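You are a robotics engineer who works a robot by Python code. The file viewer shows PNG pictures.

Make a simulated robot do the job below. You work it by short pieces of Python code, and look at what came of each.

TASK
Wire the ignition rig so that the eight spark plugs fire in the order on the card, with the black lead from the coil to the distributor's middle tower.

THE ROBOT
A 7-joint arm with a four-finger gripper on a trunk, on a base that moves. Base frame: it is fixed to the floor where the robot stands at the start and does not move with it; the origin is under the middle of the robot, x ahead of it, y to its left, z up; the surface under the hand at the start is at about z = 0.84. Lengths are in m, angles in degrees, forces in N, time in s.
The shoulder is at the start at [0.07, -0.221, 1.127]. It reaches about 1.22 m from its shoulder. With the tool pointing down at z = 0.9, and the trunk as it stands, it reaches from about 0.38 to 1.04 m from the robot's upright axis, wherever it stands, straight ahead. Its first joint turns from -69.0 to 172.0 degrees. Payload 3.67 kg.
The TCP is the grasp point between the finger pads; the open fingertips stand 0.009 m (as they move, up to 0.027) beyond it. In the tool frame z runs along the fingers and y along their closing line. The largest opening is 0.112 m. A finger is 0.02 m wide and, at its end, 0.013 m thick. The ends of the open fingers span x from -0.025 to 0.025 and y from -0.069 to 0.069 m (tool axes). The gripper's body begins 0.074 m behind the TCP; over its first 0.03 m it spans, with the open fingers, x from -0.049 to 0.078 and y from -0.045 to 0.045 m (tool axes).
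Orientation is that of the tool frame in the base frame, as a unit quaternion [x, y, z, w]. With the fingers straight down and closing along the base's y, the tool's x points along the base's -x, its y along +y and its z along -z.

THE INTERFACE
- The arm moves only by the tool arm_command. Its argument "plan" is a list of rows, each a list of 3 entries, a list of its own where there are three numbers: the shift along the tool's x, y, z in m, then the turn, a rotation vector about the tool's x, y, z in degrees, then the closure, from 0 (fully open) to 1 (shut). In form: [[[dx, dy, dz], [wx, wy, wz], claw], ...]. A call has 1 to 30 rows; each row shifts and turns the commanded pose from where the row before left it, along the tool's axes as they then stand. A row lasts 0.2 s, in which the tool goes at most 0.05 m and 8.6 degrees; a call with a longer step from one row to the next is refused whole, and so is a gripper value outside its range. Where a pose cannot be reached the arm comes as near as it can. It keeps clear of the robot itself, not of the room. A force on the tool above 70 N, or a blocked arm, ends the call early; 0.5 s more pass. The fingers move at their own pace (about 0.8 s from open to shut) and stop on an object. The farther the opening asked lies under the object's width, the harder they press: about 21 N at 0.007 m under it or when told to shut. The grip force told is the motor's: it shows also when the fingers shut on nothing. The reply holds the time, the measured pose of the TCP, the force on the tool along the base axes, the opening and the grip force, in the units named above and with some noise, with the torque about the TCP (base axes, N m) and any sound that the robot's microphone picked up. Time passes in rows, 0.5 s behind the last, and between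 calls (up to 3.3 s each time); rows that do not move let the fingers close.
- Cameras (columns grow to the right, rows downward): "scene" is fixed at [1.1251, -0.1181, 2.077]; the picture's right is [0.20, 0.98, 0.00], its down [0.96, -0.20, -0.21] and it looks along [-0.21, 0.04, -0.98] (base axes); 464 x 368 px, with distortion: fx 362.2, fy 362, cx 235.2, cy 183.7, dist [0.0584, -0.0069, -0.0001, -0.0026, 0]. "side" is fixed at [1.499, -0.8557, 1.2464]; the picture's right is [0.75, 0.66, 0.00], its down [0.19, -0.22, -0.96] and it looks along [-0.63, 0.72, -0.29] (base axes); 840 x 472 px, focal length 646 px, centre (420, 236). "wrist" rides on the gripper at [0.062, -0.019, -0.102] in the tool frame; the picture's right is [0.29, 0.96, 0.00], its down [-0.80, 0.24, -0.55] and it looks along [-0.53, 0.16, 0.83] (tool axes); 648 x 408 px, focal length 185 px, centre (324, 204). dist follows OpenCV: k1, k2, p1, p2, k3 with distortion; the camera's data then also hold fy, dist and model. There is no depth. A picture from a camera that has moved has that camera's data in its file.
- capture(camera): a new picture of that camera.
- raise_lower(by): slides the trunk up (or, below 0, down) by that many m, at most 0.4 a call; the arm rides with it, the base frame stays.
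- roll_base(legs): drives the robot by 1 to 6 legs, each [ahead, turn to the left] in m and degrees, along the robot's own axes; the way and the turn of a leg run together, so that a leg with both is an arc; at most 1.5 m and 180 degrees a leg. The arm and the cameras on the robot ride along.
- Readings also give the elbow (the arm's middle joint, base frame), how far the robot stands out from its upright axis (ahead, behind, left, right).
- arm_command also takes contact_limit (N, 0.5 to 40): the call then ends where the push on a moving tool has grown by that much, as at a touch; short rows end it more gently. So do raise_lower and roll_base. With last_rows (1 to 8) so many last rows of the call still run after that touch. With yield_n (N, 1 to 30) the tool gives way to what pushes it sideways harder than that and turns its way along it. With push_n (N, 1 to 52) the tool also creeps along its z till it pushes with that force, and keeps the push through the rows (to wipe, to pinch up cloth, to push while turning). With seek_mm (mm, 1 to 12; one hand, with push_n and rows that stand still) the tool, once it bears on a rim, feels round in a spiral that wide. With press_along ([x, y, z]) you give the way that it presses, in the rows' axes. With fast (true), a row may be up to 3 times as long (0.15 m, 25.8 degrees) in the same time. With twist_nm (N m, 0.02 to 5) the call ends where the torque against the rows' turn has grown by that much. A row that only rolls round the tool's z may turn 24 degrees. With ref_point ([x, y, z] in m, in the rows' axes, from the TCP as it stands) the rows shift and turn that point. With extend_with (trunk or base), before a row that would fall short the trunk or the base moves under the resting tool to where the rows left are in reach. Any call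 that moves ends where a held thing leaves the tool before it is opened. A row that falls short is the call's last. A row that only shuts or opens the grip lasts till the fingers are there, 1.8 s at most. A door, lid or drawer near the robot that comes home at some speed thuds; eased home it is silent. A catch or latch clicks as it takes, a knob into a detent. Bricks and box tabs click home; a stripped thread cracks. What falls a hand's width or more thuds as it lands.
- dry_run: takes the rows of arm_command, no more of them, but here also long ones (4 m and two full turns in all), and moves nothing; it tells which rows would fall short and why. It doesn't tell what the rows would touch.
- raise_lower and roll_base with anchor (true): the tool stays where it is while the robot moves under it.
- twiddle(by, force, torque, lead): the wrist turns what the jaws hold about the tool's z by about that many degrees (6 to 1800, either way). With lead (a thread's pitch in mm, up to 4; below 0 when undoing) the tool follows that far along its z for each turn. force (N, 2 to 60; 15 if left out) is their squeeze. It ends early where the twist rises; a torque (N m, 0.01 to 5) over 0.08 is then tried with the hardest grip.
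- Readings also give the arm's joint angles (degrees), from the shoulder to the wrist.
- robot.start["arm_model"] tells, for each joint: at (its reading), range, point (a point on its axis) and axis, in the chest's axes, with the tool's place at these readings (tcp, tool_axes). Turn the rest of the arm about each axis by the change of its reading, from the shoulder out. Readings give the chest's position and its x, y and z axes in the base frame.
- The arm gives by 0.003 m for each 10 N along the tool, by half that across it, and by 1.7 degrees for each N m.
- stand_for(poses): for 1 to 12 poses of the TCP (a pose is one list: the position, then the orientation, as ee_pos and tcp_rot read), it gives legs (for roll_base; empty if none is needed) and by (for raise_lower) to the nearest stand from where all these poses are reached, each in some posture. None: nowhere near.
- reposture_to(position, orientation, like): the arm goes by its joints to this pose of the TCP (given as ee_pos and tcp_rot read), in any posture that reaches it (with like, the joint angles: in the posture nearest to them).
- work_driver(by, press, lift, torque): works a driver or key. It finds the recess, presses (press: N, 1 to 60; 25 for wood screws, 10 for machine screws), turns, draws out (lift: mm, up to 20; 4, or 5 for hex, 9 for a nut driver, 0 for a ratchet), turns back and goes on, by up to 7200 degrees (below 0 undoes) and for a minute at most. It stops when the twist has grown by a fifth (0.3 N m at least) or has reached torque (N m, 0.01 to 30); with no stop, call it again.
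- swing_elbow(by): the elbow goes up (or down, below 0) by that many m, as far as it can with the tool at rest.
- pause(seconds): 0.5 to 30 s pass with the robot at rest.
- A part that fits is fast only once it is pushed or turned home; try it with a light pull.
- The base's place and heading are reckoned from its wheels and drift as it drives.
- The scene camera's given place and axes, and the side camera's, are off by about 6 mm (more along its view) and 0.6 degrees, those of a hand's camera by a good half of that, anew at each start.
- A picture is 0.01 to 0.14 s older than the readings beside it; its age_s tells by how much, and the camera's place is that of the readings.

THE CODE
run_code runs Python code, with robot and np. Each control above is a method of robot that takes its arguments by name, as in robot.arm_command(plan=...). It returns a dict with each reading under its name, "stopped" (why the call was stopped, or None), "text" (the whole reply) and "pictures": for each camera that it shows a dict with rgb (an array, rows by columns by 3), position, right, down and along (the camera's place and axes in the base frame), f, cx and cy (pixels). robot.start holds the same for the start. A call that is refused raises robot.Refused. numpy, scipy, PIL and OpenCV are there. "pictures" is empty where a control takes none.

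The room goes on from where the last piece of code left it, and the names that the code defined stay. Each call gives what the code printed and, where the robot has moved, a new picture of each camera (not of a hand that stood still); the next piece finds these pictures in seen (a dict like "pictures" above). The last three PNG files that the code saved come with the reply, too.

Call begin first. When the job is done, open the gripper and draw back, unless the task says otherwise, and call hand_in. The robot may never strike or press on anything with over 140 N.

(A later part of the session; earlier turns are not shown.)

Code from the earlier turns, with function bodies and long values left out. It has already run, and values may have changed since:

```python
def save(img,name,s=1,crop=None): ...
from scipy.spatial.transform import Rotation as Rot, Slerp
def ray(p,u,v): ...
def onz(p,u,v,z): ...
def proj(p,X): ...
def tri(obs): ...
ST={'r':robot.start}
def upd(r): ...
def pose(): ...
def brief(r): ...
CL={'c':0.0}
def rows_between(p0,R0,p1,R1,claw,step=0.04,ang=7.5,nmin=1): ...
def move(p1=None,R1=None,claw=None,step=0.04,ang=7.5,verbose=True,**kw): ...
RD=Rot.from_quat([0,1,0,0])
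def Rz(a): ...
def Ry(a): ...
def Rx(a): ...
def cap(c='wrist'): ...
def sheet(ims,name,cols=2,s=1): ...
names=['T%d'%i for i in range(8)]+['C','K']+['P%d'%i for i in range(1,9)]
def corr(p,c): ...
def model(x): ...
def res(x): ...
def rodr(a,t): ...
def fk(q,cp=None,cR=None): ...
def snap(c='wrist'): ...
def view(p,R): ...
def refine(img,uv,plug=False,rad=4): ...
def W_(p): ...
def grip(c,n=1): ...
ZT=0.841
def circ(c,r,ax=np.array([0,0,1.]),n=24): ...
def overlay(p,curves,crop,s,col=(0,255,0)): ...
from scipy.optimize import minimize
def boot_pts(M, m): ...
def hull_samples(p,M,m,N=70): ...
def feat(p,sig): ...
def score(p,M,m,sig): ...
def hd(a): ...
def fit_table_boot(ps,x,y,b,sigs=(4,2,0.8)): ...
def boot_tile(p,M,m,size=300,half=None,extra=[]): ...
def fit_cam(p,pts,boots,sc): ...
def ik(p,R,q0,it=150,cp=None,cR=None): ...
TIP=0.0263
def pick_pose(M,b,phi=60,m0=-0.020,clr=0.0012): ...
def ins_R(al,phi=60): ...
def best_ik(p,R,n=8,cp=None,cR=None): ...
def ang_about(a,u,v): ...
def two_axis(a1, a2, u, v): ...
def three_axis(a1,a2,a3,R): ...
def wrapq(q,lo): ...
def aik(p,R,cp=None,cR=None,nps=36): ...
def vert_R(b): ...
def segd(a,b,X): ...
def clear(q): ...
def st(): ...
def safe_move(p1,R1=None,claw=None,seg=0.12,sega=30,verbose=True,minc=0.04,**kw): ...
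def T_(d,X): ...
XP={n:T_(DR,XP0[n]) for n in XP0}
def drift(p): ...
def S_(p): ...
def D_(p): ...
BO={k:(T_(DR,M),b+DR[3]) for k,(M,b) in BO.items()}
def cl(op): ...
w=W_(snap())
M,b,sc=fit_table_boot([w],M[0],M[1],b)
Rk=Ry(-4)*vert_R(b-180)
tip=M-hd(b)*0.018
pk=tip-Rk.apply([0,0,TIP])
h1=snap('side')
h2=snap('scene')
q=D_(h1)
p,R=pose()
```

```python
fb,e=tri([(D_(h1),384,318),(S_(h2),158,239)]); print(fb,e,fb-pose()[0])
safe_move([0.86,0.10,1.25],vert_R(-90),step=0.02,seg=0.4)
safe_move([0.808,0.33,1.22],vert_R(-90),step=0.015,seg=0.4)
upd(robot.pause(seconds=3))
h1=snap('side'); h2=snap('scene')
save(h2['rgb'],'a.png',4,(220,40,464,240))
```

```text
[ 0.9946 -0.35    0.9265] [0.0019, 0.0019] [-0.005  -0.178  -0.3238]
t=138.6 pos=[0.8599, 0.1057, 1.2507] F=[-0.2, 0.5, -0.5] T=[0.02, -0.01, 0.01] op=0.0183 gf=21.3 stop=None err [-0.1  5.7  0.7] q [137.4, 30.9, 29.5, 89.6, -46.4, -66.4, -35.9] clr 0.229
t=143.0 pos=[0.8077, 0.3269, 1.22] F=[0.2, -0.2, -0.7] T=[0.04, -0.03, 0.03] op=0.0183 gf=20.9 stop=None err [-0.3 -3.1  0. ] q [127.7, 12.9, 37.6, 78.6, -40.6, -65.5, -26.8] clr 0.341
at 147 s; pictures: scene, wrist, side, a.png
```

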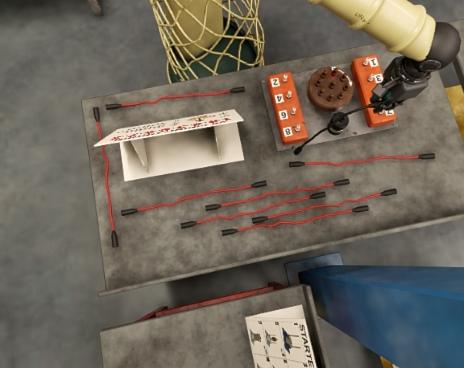

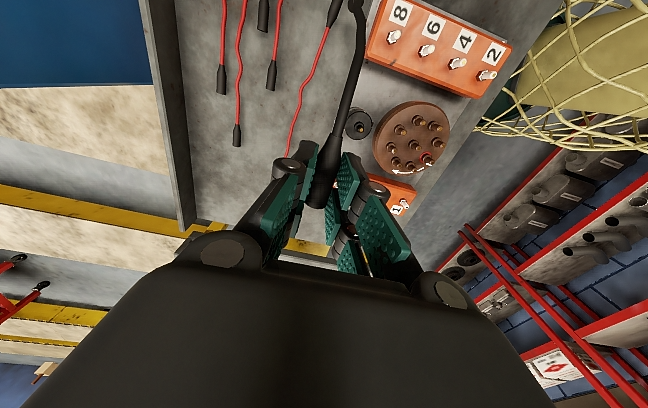

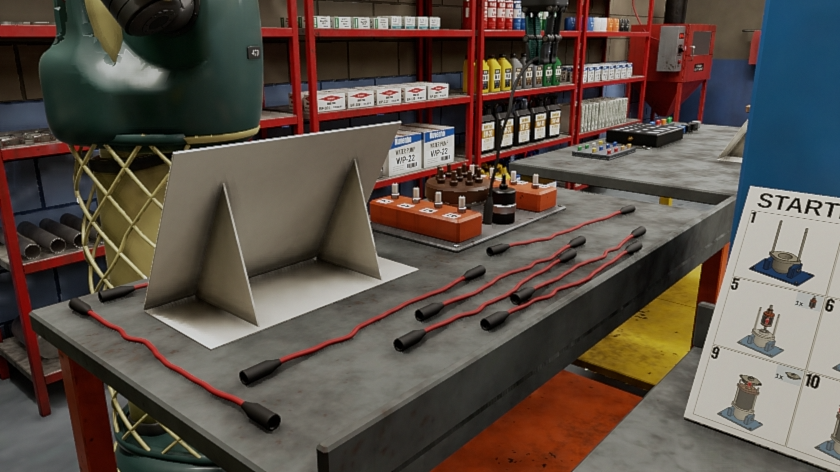

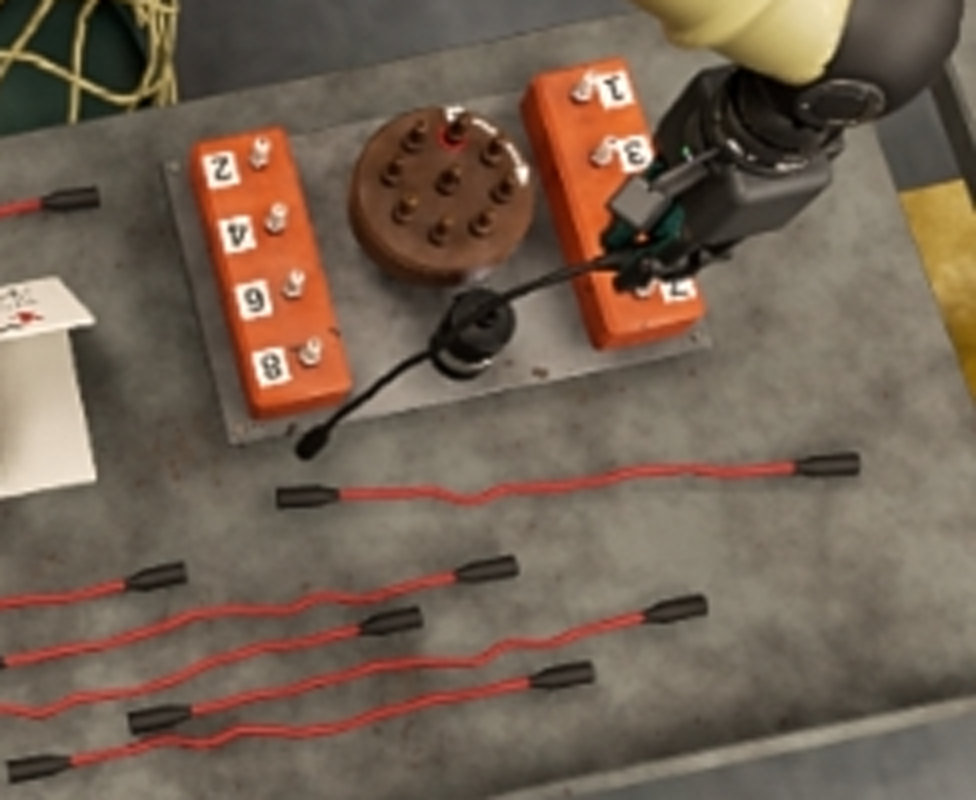

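```python
Rv=vert_R(-90)
for p in [[0.808,0.345,1.165],[0.81,0.43,1.11],[0.812,0.50,1.02],[0.815,0.54,0.93],[0.815,0.55,0.885]]:
    safe_move(p,Rv,step=0.015)
r=move([0.815,0.55,0.866],Rv,step=0.004,contact_limit=4)
grip(cl(0.034))
safe_move([0.815,0.55,0.96],Rv)
```

```text
t=148.3 pos=[0.8081, 0.347, 1.1648] F=[0.3, -0.2, -0.5] T=[0.04, 0.0, 0.02] op=0.0183 gf=20.7 stop=None err [ 0.1  2.  -0.2] q [123.8, 10.5, 36.5, 77.2, -40.9, -62.0, -26.1] clr 0.334
t=150.3 pos=[0.8089, 0.4304, 1.1101] F=[-0.1, 0.1, -0.8] T=[0.08, -0.02, 0.0] op=0.0183 gf=21.3 stop=None err [-1.1  0.4  0.1] q [115.5, 2.9, 38.2, 65.5, -40.2, -63.3, -26.1] clr 0.345
t=152.5 pos=[0.8109, 0.4999, 1.0207] F=[-0.7, -0.9, 0.5] T=[0.02, -0.05, -0.02] op=0.0183 gf=20.8 stop=None err [-1.1 -0.1  0.7] q [104.4, -4.3, 38.4, 50.9, -40.6, -63.9, -27.5] clr 0.305
t=154.5 pos=[0.8167, 0.5391, 0.9304] F=[-0.5, -0.1, -0.7] T=[-0.03, 0.02, -0.03] op=0.0183 gf=21.2 stop=None err [ 1.7 -0.9  0.4] q [92.9, -10.8, 36.5, 34.1, -40.0, -65.5, -31.1] clr 0.261
t=155.8 pos=[0.8145, 0.5521, 0.8825] F=[0.8, -0.1, -0.8] T=[0.0, -0.04, 0.01] op=0.0183 gf=21.0 stop=None err [-0.5  2.1 -2.5] q [85.6, -14.5, 35.5, 22.5, -39.8, -67.8, -34.3] clr 0.252
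t=157.6 pos=[0.8143, 0.5495, 0.8701] F=[-0.2, 0.2, 0.4] T=[-0.05, 0.06, 0.0] op=0.0183 gf=20.6 stop=stopped in row 5: the force on the tool changed by as much as was asked; the commanded pose now lies on the row's line, as far along as the tool got err [-0.7 -0.5  4.1] 0.5
t=158.7 pos=[0.814, 0.5489, 0.8694] F=[-1.0, 0.1, -0.7] T=[-0.01, 0.02, -0.04] op=0.0337 gf=0.0 stop=None
t=159.9 pos=[0.8174, 0.5523, 0.9598] F=[-0.3, -0.2, -0.2] T=[-0.01, 0.02, 0.02] op=0.0337 gf=0.0 stop=None err [ 2.4  2.3 -0.2] q [94.2, -12.1, 35.5, 32.1, -37.6, -67.7, -32.3] clr 0.276
at 160 s; pictures: scene, wrist, side
```

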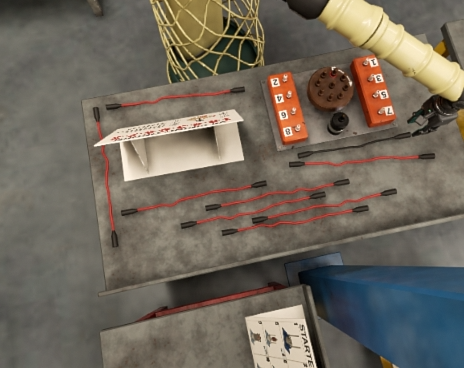

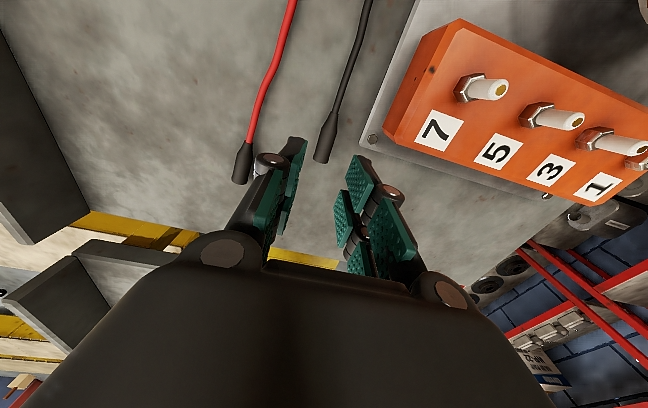

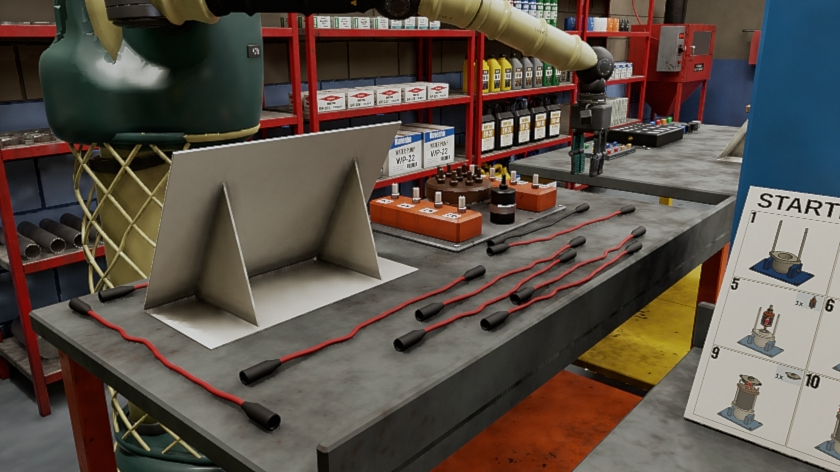

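```python
w1=W_(snap())
M,b,sc=fit_table_boot([w1],0.814,0.567,90); print(M,b,sc)
r=upd(robot.raise_lower(by=-0.08,anchor=True))
safe_move([0.815,0.52,1.02],RD)
safe_move([0.815,0.53,1.0],vert_R(90))
PHI=58; M0=-0.021
pk,Rk=pick_pose(M,b,PHI,M0)
safe_move(pk+[0,0,0.09],Rk); st()
w2=W_(snap()); M2,b2,sc=fit_table_boot([w2],M[0],M[1],b); print(M2,b2,sc)
sheet([boot_tile(w1,M,hd(b)),boot_tile(w2,M2,hd(b2))],'a.png',2)
RIG=np.array([XP[n]-[0,0,dz] for n in names for dz in (0,0.02)]+list(circ(XP['K']-[0,0,0.032],0.025))+list(circ(XP['C']-[0,0,0.032],0.075)))
def rigclear(q,X=None):
    X=RIG if X is None else X
    p,R,pts,_=fk(q)
    return segd(pts[3],pts[5],X)-0.047,segd(pts[5],p-R[:,2]*0.09,X)-0.05
q,e,_=ik(pk,Rk,ST['r']['joint angles']); print(q,e,clear(q),rigclear(q))
```

```text
[0.814  0.5677 0.8505] 89.42561999010732 0.7052226684852266
t=166.9 pos=[0.8138, 0.52, 1.0205] F=[0.4, 0.8, -0.3] T=[-0.04, -0.02, -0.01] op=0.0337 gf=0.1 stop=None err [-1.2  0.   0.5] q [111.8, -11.4, 24.4, 47.3, -20.3, -66.5, 55.0] clr 0.315
t=171.0 pos=[0.8155, 0.5297, 0.999] F=[0.9, 0.2, 0.1] T=[0.03, 0.01, -0.01] op=0.0337 gf=0.0 stop=None err [ 0.5 -0.3 -1. ] q [110.9, -18.4, 8.6, 44.0, -2.0, -65.7, 137.7] clr 0.337
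t=173.6 pos=[0.8156, 0.5379, 0.9674] F=[-0.8, 0.0, 0.8] T=[0.01, 0.04, 0.0] op=0.0337 gf=0.0 stop=None err [1.9 0.2 0.1] q [99.7, 16.9, 52.7, 73.5, 5.6, -13.0, 97.8] clr 0.097
q [99.7, 16.9, 52.7, 73.5, 5.6, -13.0, 97.8] elbow [0.6681, -0.0511, 1.3099] clear 0.097 chest [0.0005, 0.0008, 1.2438] [0.0008, 0.0004, 27.0]
[0.815  0.5669 0.8505] 89.98811916366424 0.6253270158278886
[ 90.857   16.6355  56.3905  68.992    3.8144 -12.4953  92.778 ] 5.9511279377677405e-05 0.03596231939649036 (np.float64(0.03721861945073719), np.float64(0.03099317648631293))
at 174 s; pictures: scene, wrist, side, a.png
```

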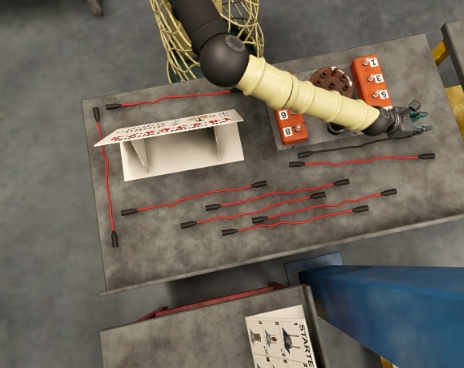

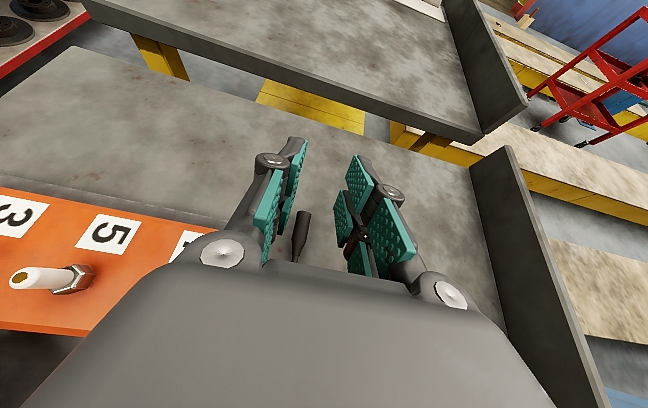

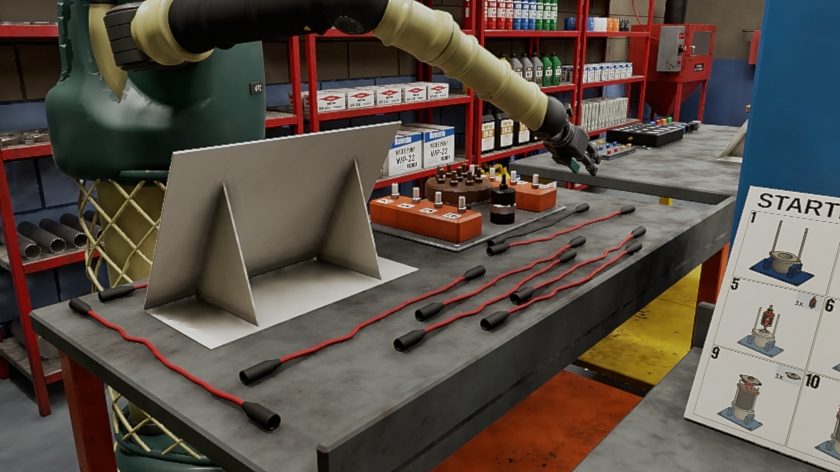

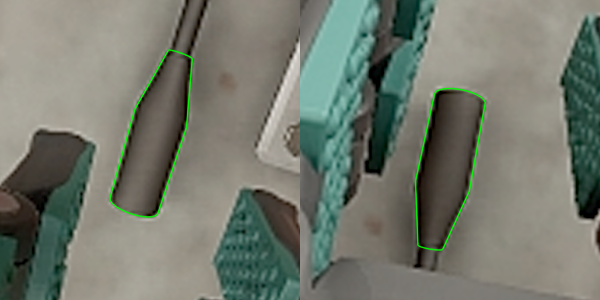

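```python
upd(robot.swing_elbow(by=0.15)); st()
M=(M+M2)/2; b=(b+b2)/2
pk,Rk=pick_pose(M,b,PHI,M0)
safe_move(pk+[0,0,0.025],Rk); st()
w2=W_(snap()); M2,b2,sc=fit_table_boot([w2],M[0],M[1],b,(2,0.8)); print(M2,b2,sc)
pk,Rk=pick_pose(M2,b2,PHI,M0)
r=move(pk,Rk,step=0.005,contact_limit=4); st()
w3=W_(snap()); M3,b3,sc=fit_table_boot([w3],M[0],M[1],b,(2,0.8)); print(M3,b3,sc)
p,R=pose(); print('mouth in tool',R.inv().apply(M3-p),R.inv().apply(hd(b3)),'corner z',(p+R.apply([-0.025,0,TIP]))[2]-ZT)
sheet([boot_tile(w2,M2,hd(b2)),boot_tile(w3,M3,hd(b3))],'a.png',2)
```

```text
q [114.0, -5.8, 11.7, 73.6, 89.0, -36.4, 49.4] elbow [0.5692, 0.1042, 1.4199] clear 0.222 chest [0.0004, 0.0, 1.2434] [0.0008, 0.0004, 27.0]
t=177.6 pos=[0.8137, 0.5386, 0.9007] F=[0.2, -0.8, 0.2] T=[0.03, 0.0, 0.01] op=0.0337 gf=0.1 stop=None err [-0.7  1.3 -1.6] q [107.9, -5.7, 12.2, 70.1, 90.5, -35.9, 45.4] clr 0.197
q [107.9, -5.7, 12.2, 70.1, 90.5, -35.9, 45.4] elbow [0.5886, 0.1135, 1.3652] clear 0.197 chest [0.0, -0.0013, 1.2437] [0.0008, 0.0004, 27.0]
[0.816  0.5684 0.8505] 89.34976578047865 0.5077837399766272
t=179.4 pos=[0.8151, 0.5384, 0.8766] F=[0.1, -0.5, -0.4] T=[0.02, 0.04, -0.02] op=0.0337 gf=0.0 stop=None err [-0.5  0.  -0.7] 0.49
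q [105.6, -5.7, 11.9, 68.2, 89.7, -35.7, 45.6] elbow [0.5886, 0.112, 1.347] clear 0.187 chest [0.0002, -0.001, 1.2436] [0.0008, 0.0004, 27.0]
[0.814  0.5676 0.8505] 89.72930887546494 0.3940349957174848
mouth in tool [-0.0068 -0.0012  0.0389] [ 0.537  -0.0015  0.8436] corner z 0.0008871839747370824
at 180 s; pictures: scene, wrist, side, a.png
```

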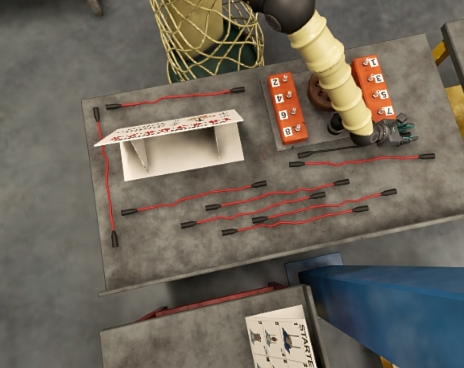

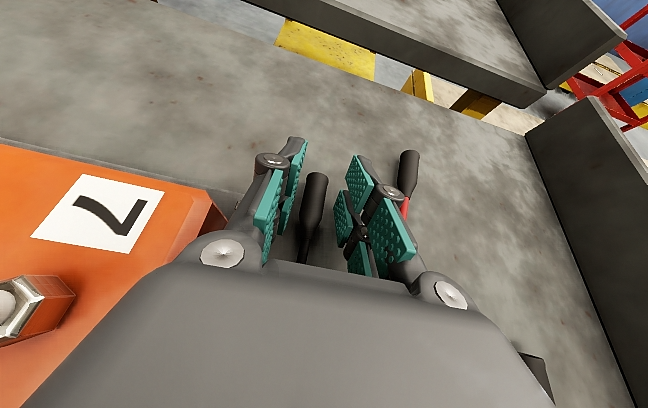

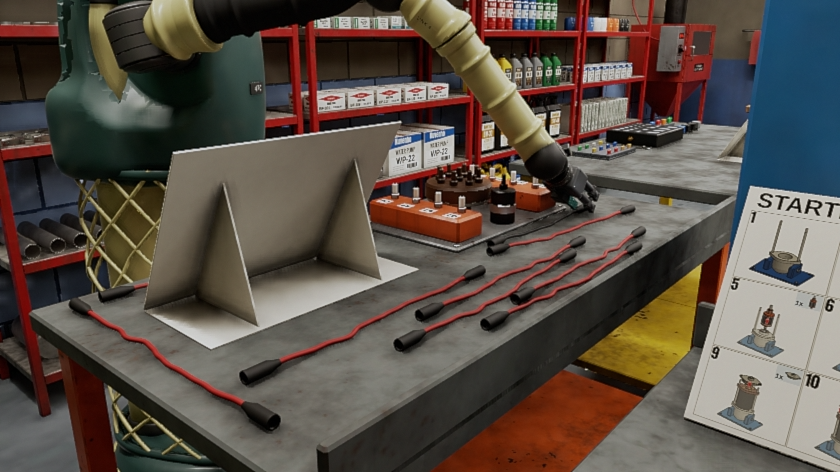

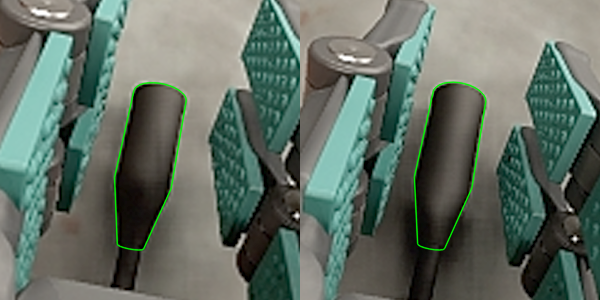

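```python
p,R=pose()
r=move(p-[0,0,0.006],R,step=0.001,contact_limit=3)
p,R=pose(); print('corner z',(p+R.apply([-0.025,0,TIP]))[2]-ZT)
r=move(p+[0,0,0.0007],R)
w3=W_(snap()); M3,b3,sc=fit_table_boot([w3],M3[0],M3[1],b3,(0.8,)); print(M3,b3,sc)
grip(1.0,2)
w4=W_(snap()); p,R=pose(); Mt=R.inv().apply(M3-p); mt=R.inv().apply(hd(b3)); print(Mt,mt); Mt[1]=0; mt[1]=0; mt/=np.linalg.norm(mt)
t4=boot_tile(w4,p+R.apply(Mt),R.apply(mt),450)
safe_move(p+[0.005,0,0.07],R)
w5=W_(snap()); p,R=pose(); t5=boot_tile(w5,p+R.apply(Mt),R.apply(mt),450)
s5=D_(snap('side')); t6=boot_tile(s5,p+R.apply(Mt),R.apply(mt),450)
sheet([t4,t5,t6],'a.png',3)
```

```text
t=181.4 pos=[0.8161, 0.5366, 0.8767] F=[-0.2, -0.1, 0.9] T=[0.05, -0.03, -0.01] op=0.0337 gf=0.1 stop=stopped in row 5: the force on the tool changed by as much as was asked; the commanded pose now lies on the row's line, as far along as the tool got err [ 1.  -1.8  5.6] 0.22
corner z 0.0005089403645737178
t=181.9 pos=[0.8165, 0.5364, 0.8771] F=[-0.4, 0.0, 0.4] T=[0.02, 0.0, 0.0] op=0.0337 gf=0.0 stop=None err [ 0.4 -0.2 -0.3] 0.16
[0.8146 0.5683 0.8505] 89.45369832776927 0.4019467642557642
t=183.2 pos=[0.8171, 0.5383, 0.8767] F=[0.5, 0.8, -0.1] T=[0.02, 0.01, -0.01] op=0.0184 gf=20.7 stop=None
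[-0.006  -0.0026  0.0394] [0.5366 0.0053 0.8438]
t=184.6 pos=[0.8206, 0.535, 0.9457] F=[-0.3, 0.1, -0.6] T=[0.02, 0.01, -0.02] op=0.0184 gf=20.9 stop=None err [-1.5 -3.2 -1. ] q [112.2, -5.6, 11.5, 72.0, 87.5, -36.3, 50.2] clr 0.214
at 186 s; pictures: scene, wrist, side, a.png
```

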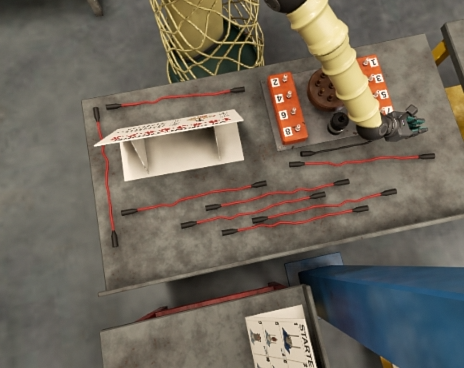

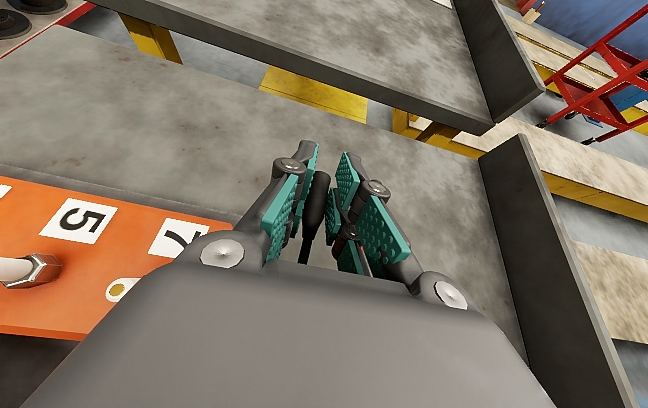

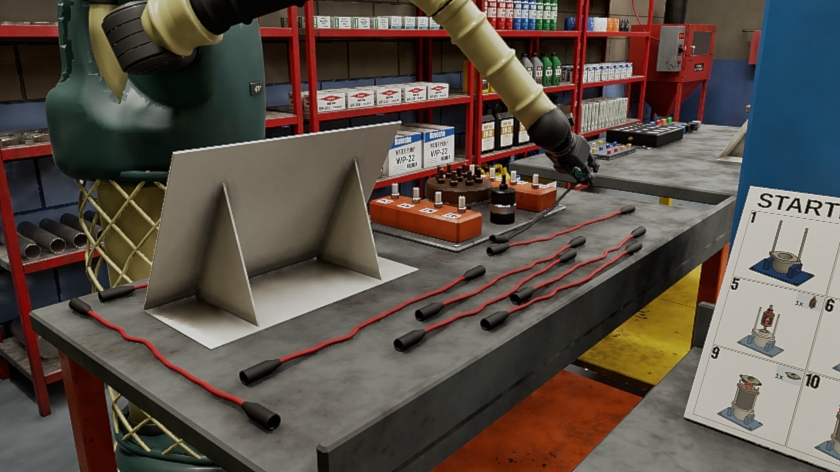

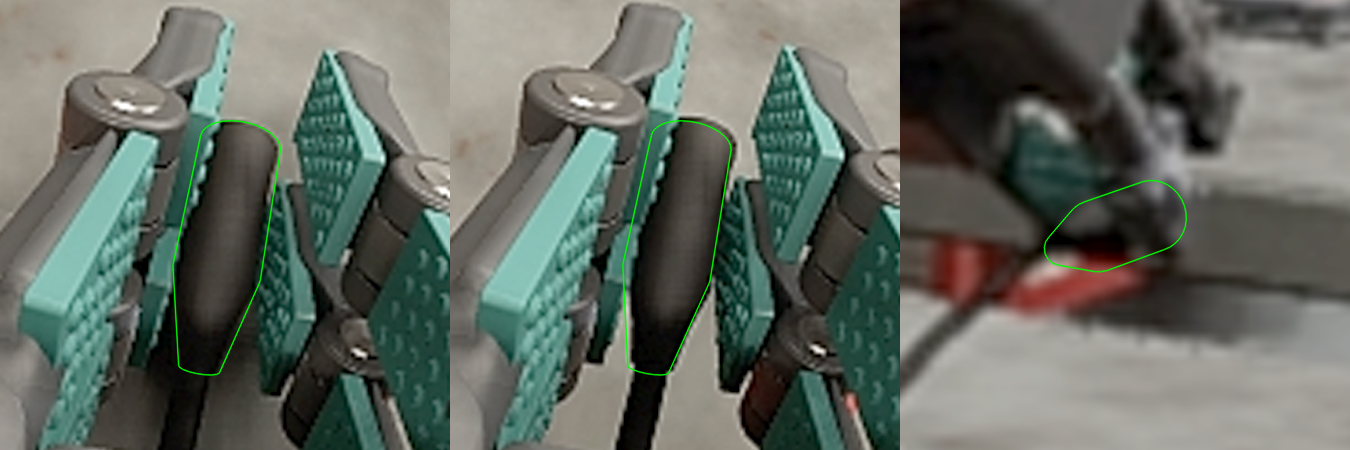

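```python
UP=np.array([0,0,1.])
HB={'M':Mt.copy(),'m':mt.copy()}
def bframe(al,psi):
    m=np.cos(np.radians(psi))*hd(al)-np.sin(np.radians(psi))*UP; n=np.sin(np.radians(psi))*hd(al)+np.cos(np.radians(psi))*UP
    return m,n
def tool_for(Mw,al,psi,hb=None):
    hb=hb or HB; m,n=bframe(al,psi); mt=hb['m']; nt=np.array([mt[2],0,-mt[0]]); nt/=np.linalg.norm(nt)
    R=Rot.from_matrix(np.stack([m,n,np.cross(m,n)],1)@np.stack([mt,nt,np.cross(mt,nt)],1).T)
    return np.array(Mw)-R.apply(hb['M']),R
def bmove(Mw,al,psi,**kw):
    p,R=tool_for(Mw,al,psi); return safe_move(p,R,**kw)
def held():
    p,R=pose(); return p+R.apply(HB['M']),R.apply(HB['m'])
bmove([0.83,0.52,1.02],90,15,step=0.02)
bmove([0.85,0.45,1.12],90,40,step=0.02)
bmove([0.85,0.40,1.16],90,70,step=0.02)
upd(robot.pause(seconds=2))
h1=snap('side'); save(h1['rgb'],'a.png',3,(350,0,700,330))
```

```text
t=187.8 pos=[0.8287, 0.4992, 1.053] F=[0.3, 0.1, -1.0] T=[0.01, 0.0, -0.01] op=0.0184 gf=20.9 stop=None err [-1.3  1.5 -0.1] q [124.4, -12.3, 1.9, 74.2, 67.9, -40.3, 78.1] clr 0.293
t=190.4 pos=[0.8497, 0.4441, 1.1592] F=[-0.1, 0.0, -0.7] T=[0.05, 0.03, 0.01] op=0.0184 gf=20.7 stop=None err [-0.3  0.3 -0.2] q [129.9, -13.7, -0.4, 64.4, 27.5, -56.8, 114.5] clr 0.379
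t=191.9 pos=[0.8504, 0.4149, 1.1947] F=[-0.3, 0.4, -0.6] T=[0.07, 0.03, 0.02] op=0.0184 gf=21.2 stop=None err [ 0.4  0.6 -2.5] q [123.9, -16.7, 0.3, 46.8, -0.6, -83.8, 130.3] clr 0.402
at 195 s; pictures: scene, wrist, side, a.png
```

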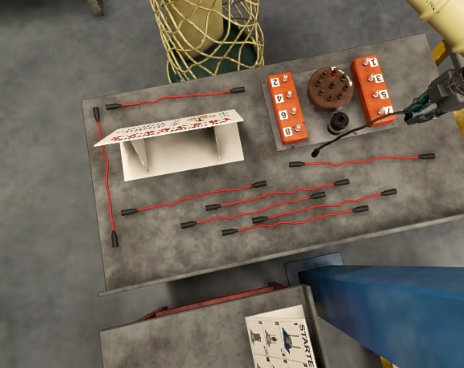

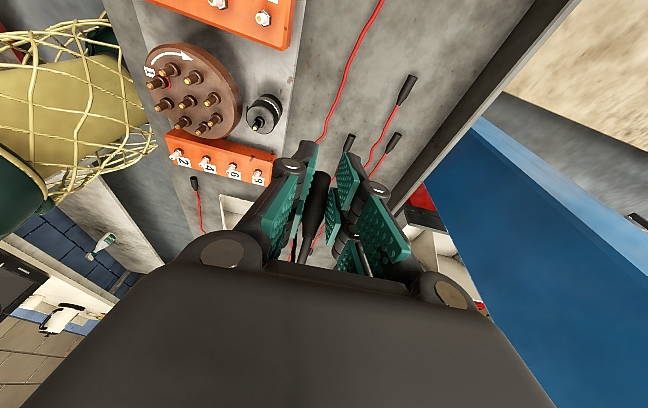

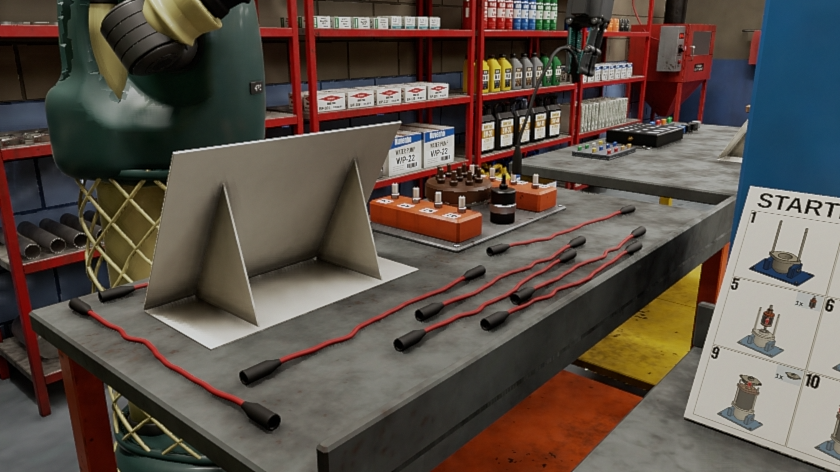

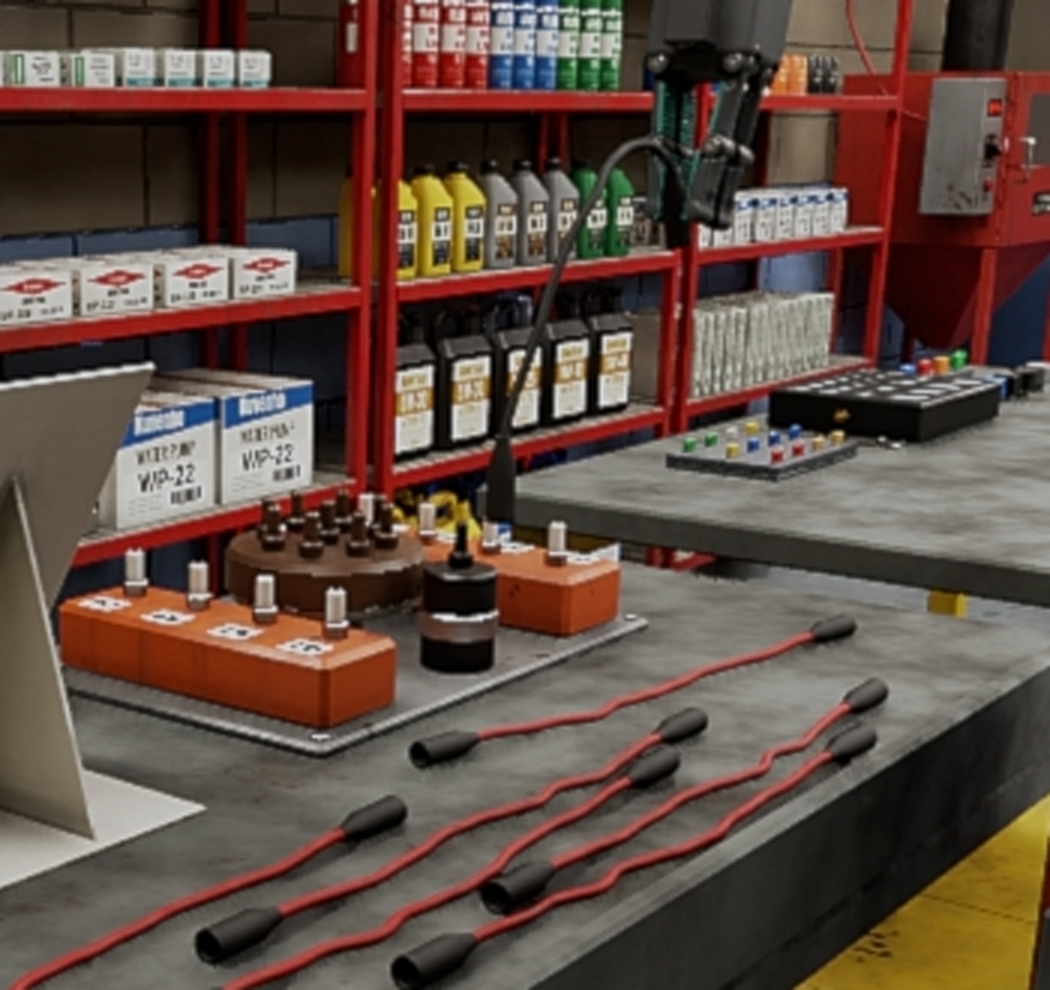

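```python
def fit_held(w,hb=None,sigs=(1.5,0.8),show=True):
    hb=hb or HB; p,R=w['tp'],w['tR']; a0=np.degrees(np.arctan2(hb['m'][0],hb['m'][2])); G=hb['M']-hb['m']*0.025
    def un(v):
        a=np.radians(a0+v[3]); m=np.array([np.sin(a),np.sin(np.radians(v[4])),np.cos(a)]); m/=np.linalg.norm(m)
        return G+v[:3]/1000+m*0.025,m
    v=np.zeros(5)
    for sg in sigs:
        def f(v):
            M,m=un(v); return -score(w,p+R.apply(M),R.apply(m),sg)+0.002*(v[0]**2+v[2]**2)+0.002*v[1]**2+0.0003*v[3]**2+0.001*v[4]**2
        o=minimize(f,v,method='Nelder-Mead',options=dict(initial_simplex=v+np.vstack([np.zeros(5),np.diag([1,1,1,3,1])*sg]),xatol=0.05,fatol=1e-4)); v=o.x
    M,m=un(v); print('held fit',v,M,m,round(-o.fun,2)); return M,m
w=W_(snap()); Mf,mf=fit_held(w); t1=boot_tile(w,*held(),450); t2=boot_tile(w,w['tp']+w['tR'].apply(Mf),w['tR'].apply(mf),450)
bmove([0.76,0.36,1.17],125,70,step=0.02,ang=4)
bmove([0.65,0.305,1.15],157.5,72,step=0.02,ang=4)
bmove([0.645,0.305,1.06],157.5,75,step=0.015)
upd(robot.pause(seconds=3))
w=W_(snap()); Mf,mf=fit_held(w); t3=boot_tile(w,*held(),450)
sheet([t1,t2,t3],'a.png',3)
h1=snap('side'); save(h1['rgb'],'b.png',3,(350,0,700,330))
```

```text
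held fit [-0.1691  2.7284  1.3819 -0.7323  4.3599] [-0.0065  0.0046  0.0409] [0.5242 0.0758 0.8482] 0.47
t=198.8 pos=[0.7518, 0.3726, 1.2083] F=[-1.0, -0.3, -0.5] T=[0.07, 0.04, -0.01] op=0.0184 gf=21.0 stop=None err [0.  0.8 1.1] q [141.0, -10.9, 16.6, 77.7, -15.9, -65.2, 108.4] clr 0.382
t=202.6 pos=[0.6359, 0.3088, 1.1879] F=[1.0, 0.7, -0.2] T=[0.04, 0.05, 0.0] op=0.0184 gf=20.8 stop=None err [ 0.3 -2.2  1.2] q [153.1, -5.6, 24.5, 104.4, -27.2, -47.7, 91.6] clr 0.329
t=205.2 pos=[0.6303, 0.3122, 1.0949] F=[0.2, 0.3, -0.9] T=[0.01, 0.1, 0.0] op=0.0184 gf=20.8 stop=None err [ 1.5  0.5 -0.9] q [148.7, -12.8, 21.2, 107.7, -29.9, -37.6, 97.2] clr 0.307
held fit [ 0.6722 -0.3911  1.6756 -3.1603  0.4584] [-0.0065 -0.0002  0.0418] [0.4892 0.008  0.8721] 0.34
at 209 s; pictures: scene, wrist, side, a.png, b.png
```

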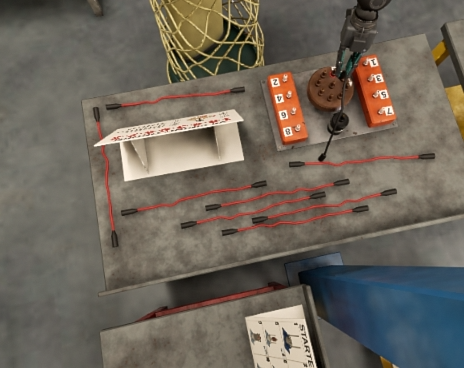

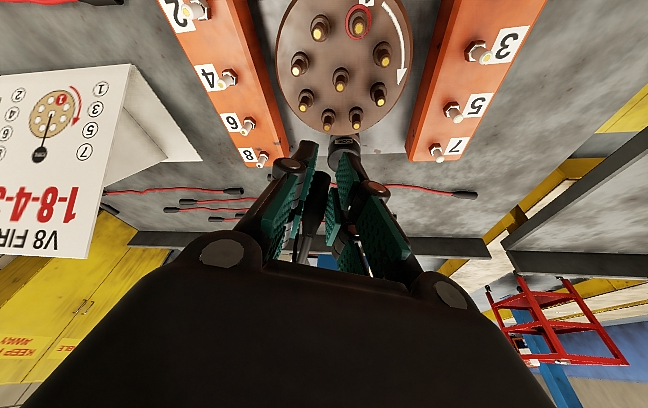

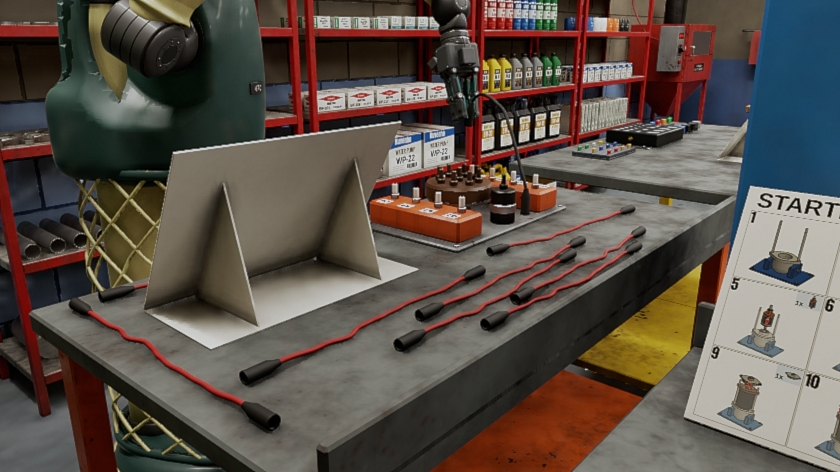

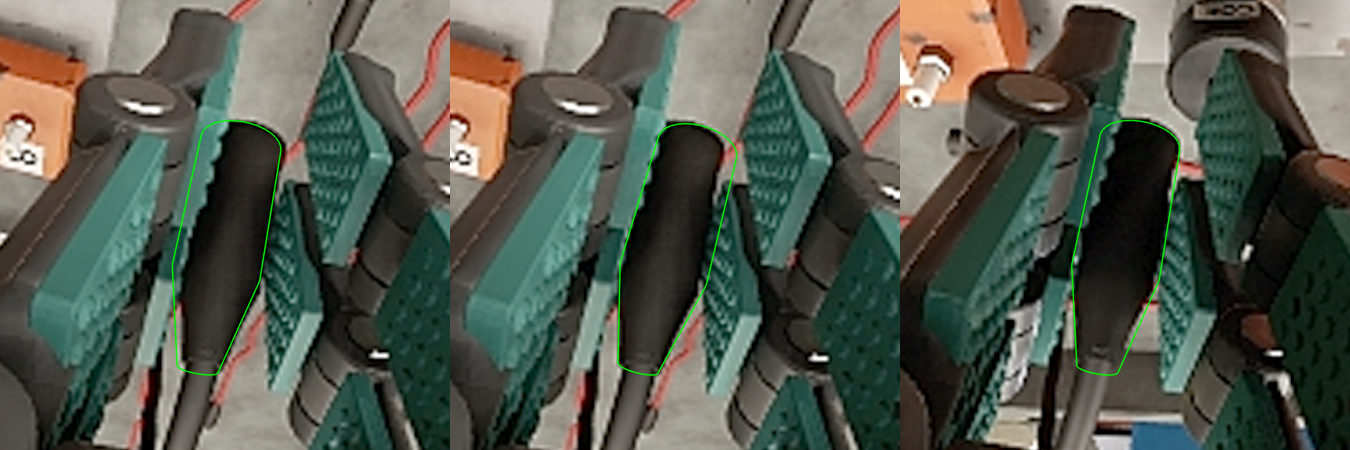

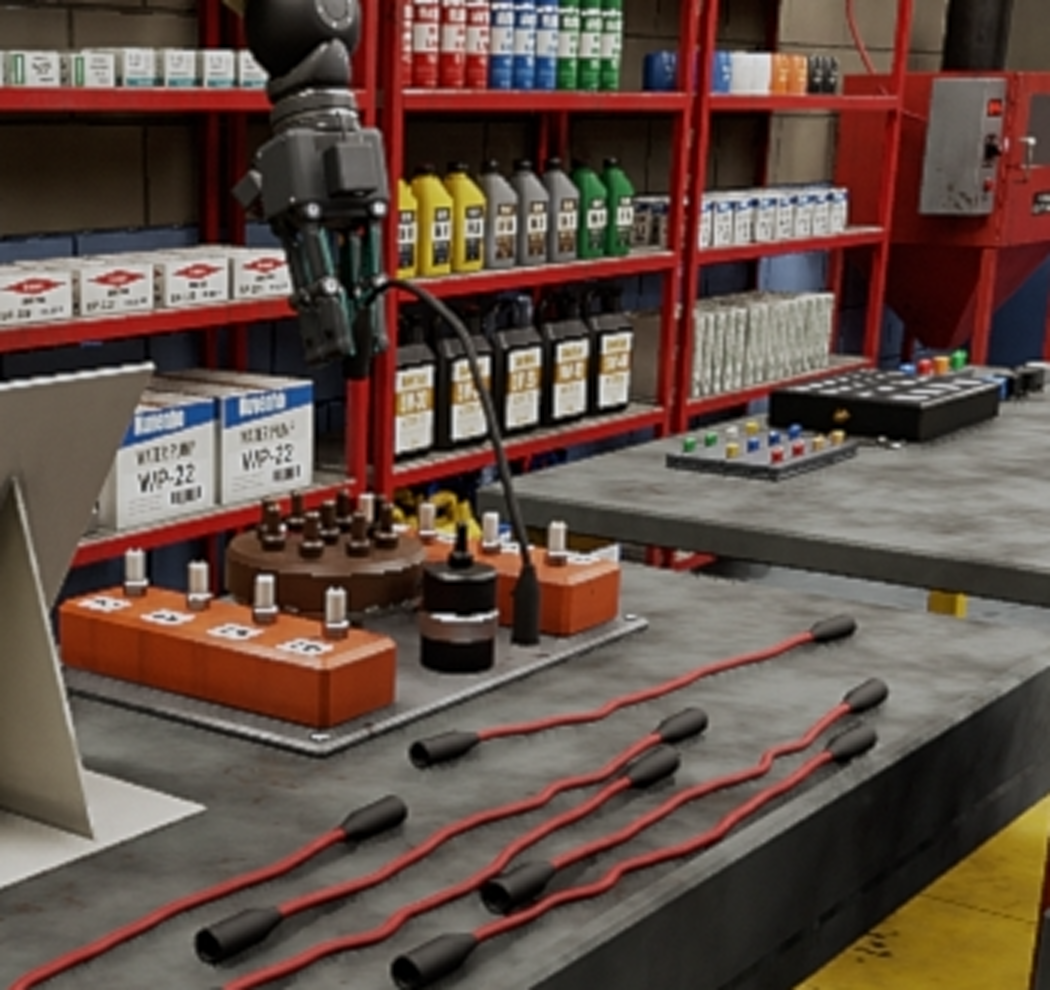

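```python
def bfine(Mw,al,psi=90,tol=0.0007,n=4,verbose=True):
    p,R=tool_for(Mw,al,psi)
    for i in range(n):
        e=held()[0]-Mw; ea=np.degrees((pose()[1].inv()*R).magnitude())
        if np.linalg.norm(e[:2])<tol and abs(e[2])<0.0015 and ea<1: break
        move(p,R,verbose=False); upd(robot.pause(seconds=0.5))
    if verbose: print('fine',i,np.round((held()[0]-Mw)*1000,1),held()[1])
def post_curves(X): return [circ(X,0.003),circ(X-[0,0,0.002],0.0055),circ(X-[0,0,0.023],0.009)]
HB['M'][1]=0.0003
bmove([0.645,0.305,0.99],157.5,80,step=0.015)
bmove(XP['C']+[0,0,0.018],157.5,90,step=0.01)
w1=W_(snap()); t1=boot_tile(w1,*held(),600,half=70,extra=sum([post_curves(XP[n]) for n in ['C','T0','T7','T1','T6','T2']],[]))
bfine(XP['C']+[0,0,0.005],157.5)
w2=W_(snap()); t2=boot_tile(w2,*held(),600,half=70,extra=sum([post_curves(XP[n]) for n in ['C','T0','T7','T1','T6','T2']],[]))
sheet([t1,t2],'a.png',2)
h1=D_(snap('side')); save(boot_tile(h1,*held(),800,half=70),'b.png')
```

```text
t=210.8 pos=[0.6252, 0.3139, 1.0237] F=[-0.2, -0.5, 0.1] T=[0.04, 0.01, -0.03] op=0.0184 gf=20.7 stop=None err [-0.7  1.3 -0.5] q [142.2, -13.8, 22.9, 109.2, -48.4, -34.9, 116.8] clr 0.302
t=213.3 pos=[0.5878, 0.328, 1.0075] F=[0.6, 0.1, -0.1] T=[0.0, 0.05, 0.02] op=0.0184 gf=21.0 stop=None err [-0.2 -0.5 -1.3] q [134.1, -6.8, 36.5, 111.0, -76.3, -54.9, 142.4] clr 0.334
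fine 2 [0.5 0.3 0.4] [ 0.0063  0.0004 -1.    ]
at 218 s; pictures: scene, wrist, side, a.png, b.png
```

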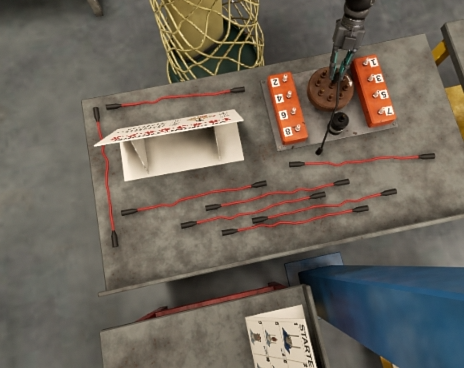

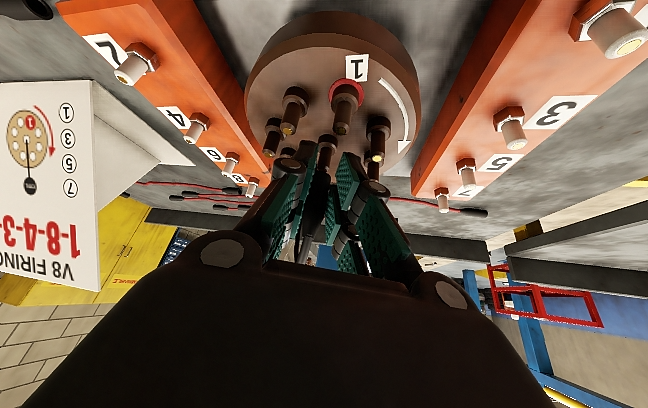

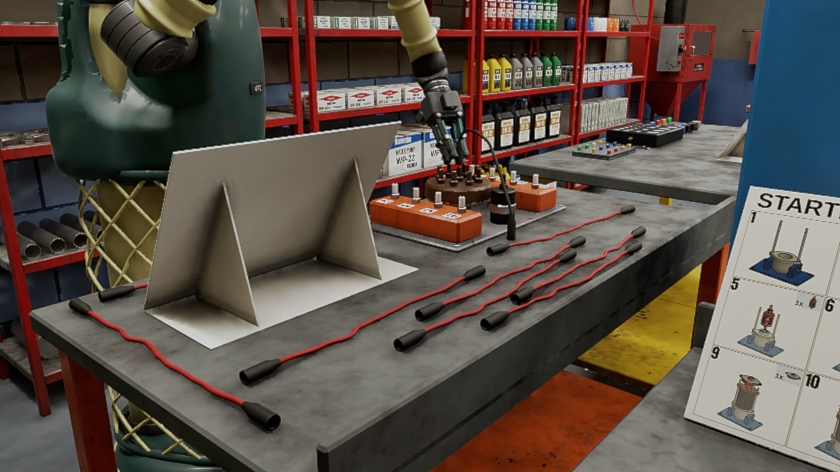

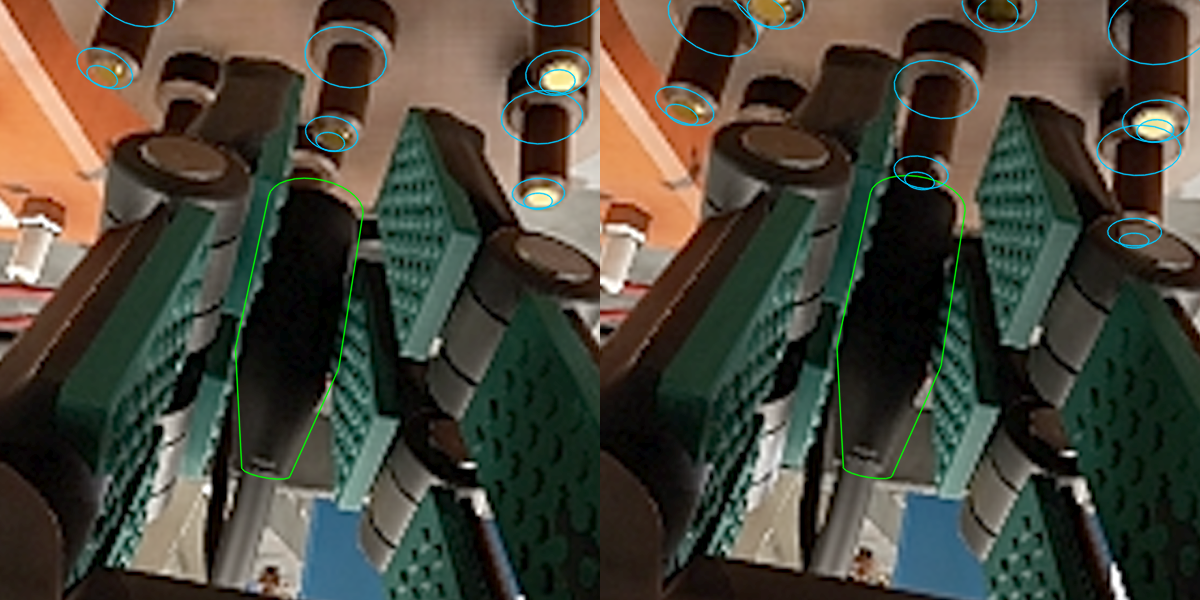

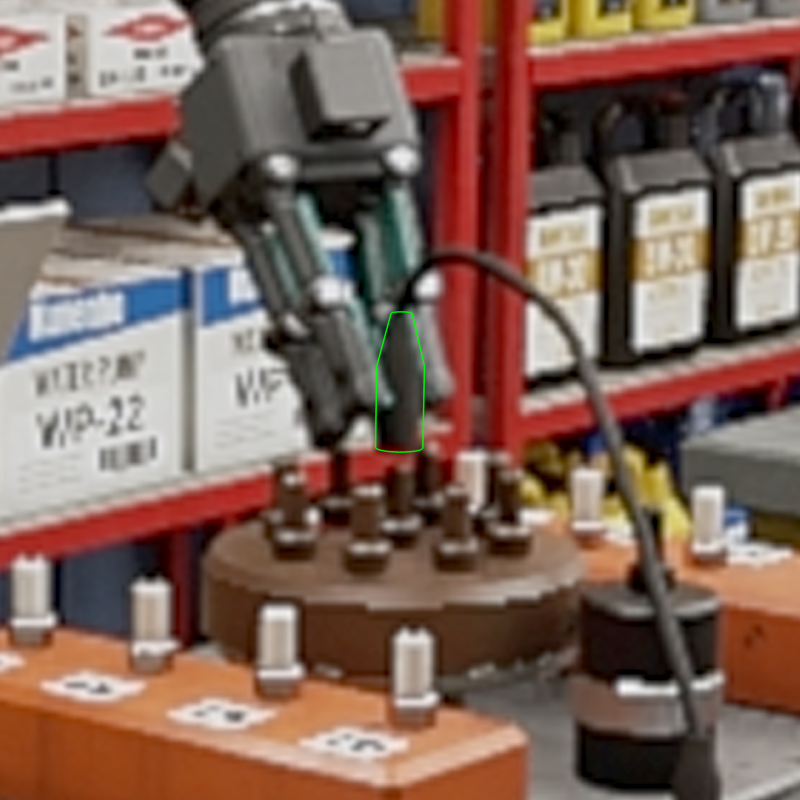

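```python
def rel(dw,n=1,claw=None,**kw):
    if claw is not None: CL['c']=claw
    R=pose()[1]; d=R.inv().apply(np.array(dw,float))/n
    return upd(robot.arm_command(plan=[[list(map(float,d)),[0,0,0],CL['c']]]*n,**kw))
def extra(r):
    known=('t:','ee_pos','tcp_rot','ft_force','wrist_torque','opening','grip_force','joint angles','elbow','joints allow','trunk travel','robot x','stands out','chest','mean force')
    return [l for l in r['text'].split('\n') if not l.startswith(known)]
p,R=pose(); X=XP['C']+R.apply([0,0.0012,0])+hd(157.5)*0.0004
bfine(X+[0,0,0.005],157.5,tol=0.0005)
for i in range(9):
    r=rel([0,0,-0.003],1,contact_limit=12)
    print(np.round((held()[0]-X)*1000,1),r['ft_force'],r['wrist_torque'],r['opening'],extra(r))
    if r['stopped'] or abs(r['ft_force'][2])>12: break
w2=W_(snap()); t2=boot_tile(w2,*held(),700,half=70,extra=sum([post_curves(XP[n]) for n in ['C']],[]))
h1=D_(snap('side')); sheet([t2,boot_tile(h1,*held(),700,half=50)],'a.png')
```

```text
fine 3 [-1.9 -1.  -1. ] [-0.0006 -0.0016 -1.    ]
[-0.8  0.2  0.3] [-0.9, 0.5, -0.8] [-0.01, 0.06, -0.01] 0.0184 []
[-0.3 -0.3 -1.9] [-0.3, -1.6, -0.7] [0.04, 0.07, -0.01] 0.0184 []
[-0.5  0.6 -4.5] [0.0, 1.6, -0.6] [0.08, 0.06, -0.01] 0.0184 []
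[-1.1 -0.2 -6.7] [-0.7, 1.2, 0.3] [0.04, 0.03, -0.03] 0.0184 []
[-0.8  0.3 -8.7] [0.1, 1.9, 1.9] [0.08, -0.07, 0.09] 0.0184 []
[ -0.7   0.1 -12. ] [-2.3, 3.5, 3.1] [0.07, 0.03, 0.06] 0.0184 []
[ -0.9   0.2 -14. ] [-2.4, 2.7, 2.9] [0.08, 0.02, 0.04] 0.0184 []
[ -1.7   0.5 -17.3] [-1.3, 3.2, 6.3] [0.03, -0.06, 0.07] 0.0184 []
[ -1.5   0.9 -18.6] [0.5, 1.9, 11.9] [-0.07, -0.25, 0.1] 0.0184 []
at 229 s; pictures: scene, wrist, side, a.png
```

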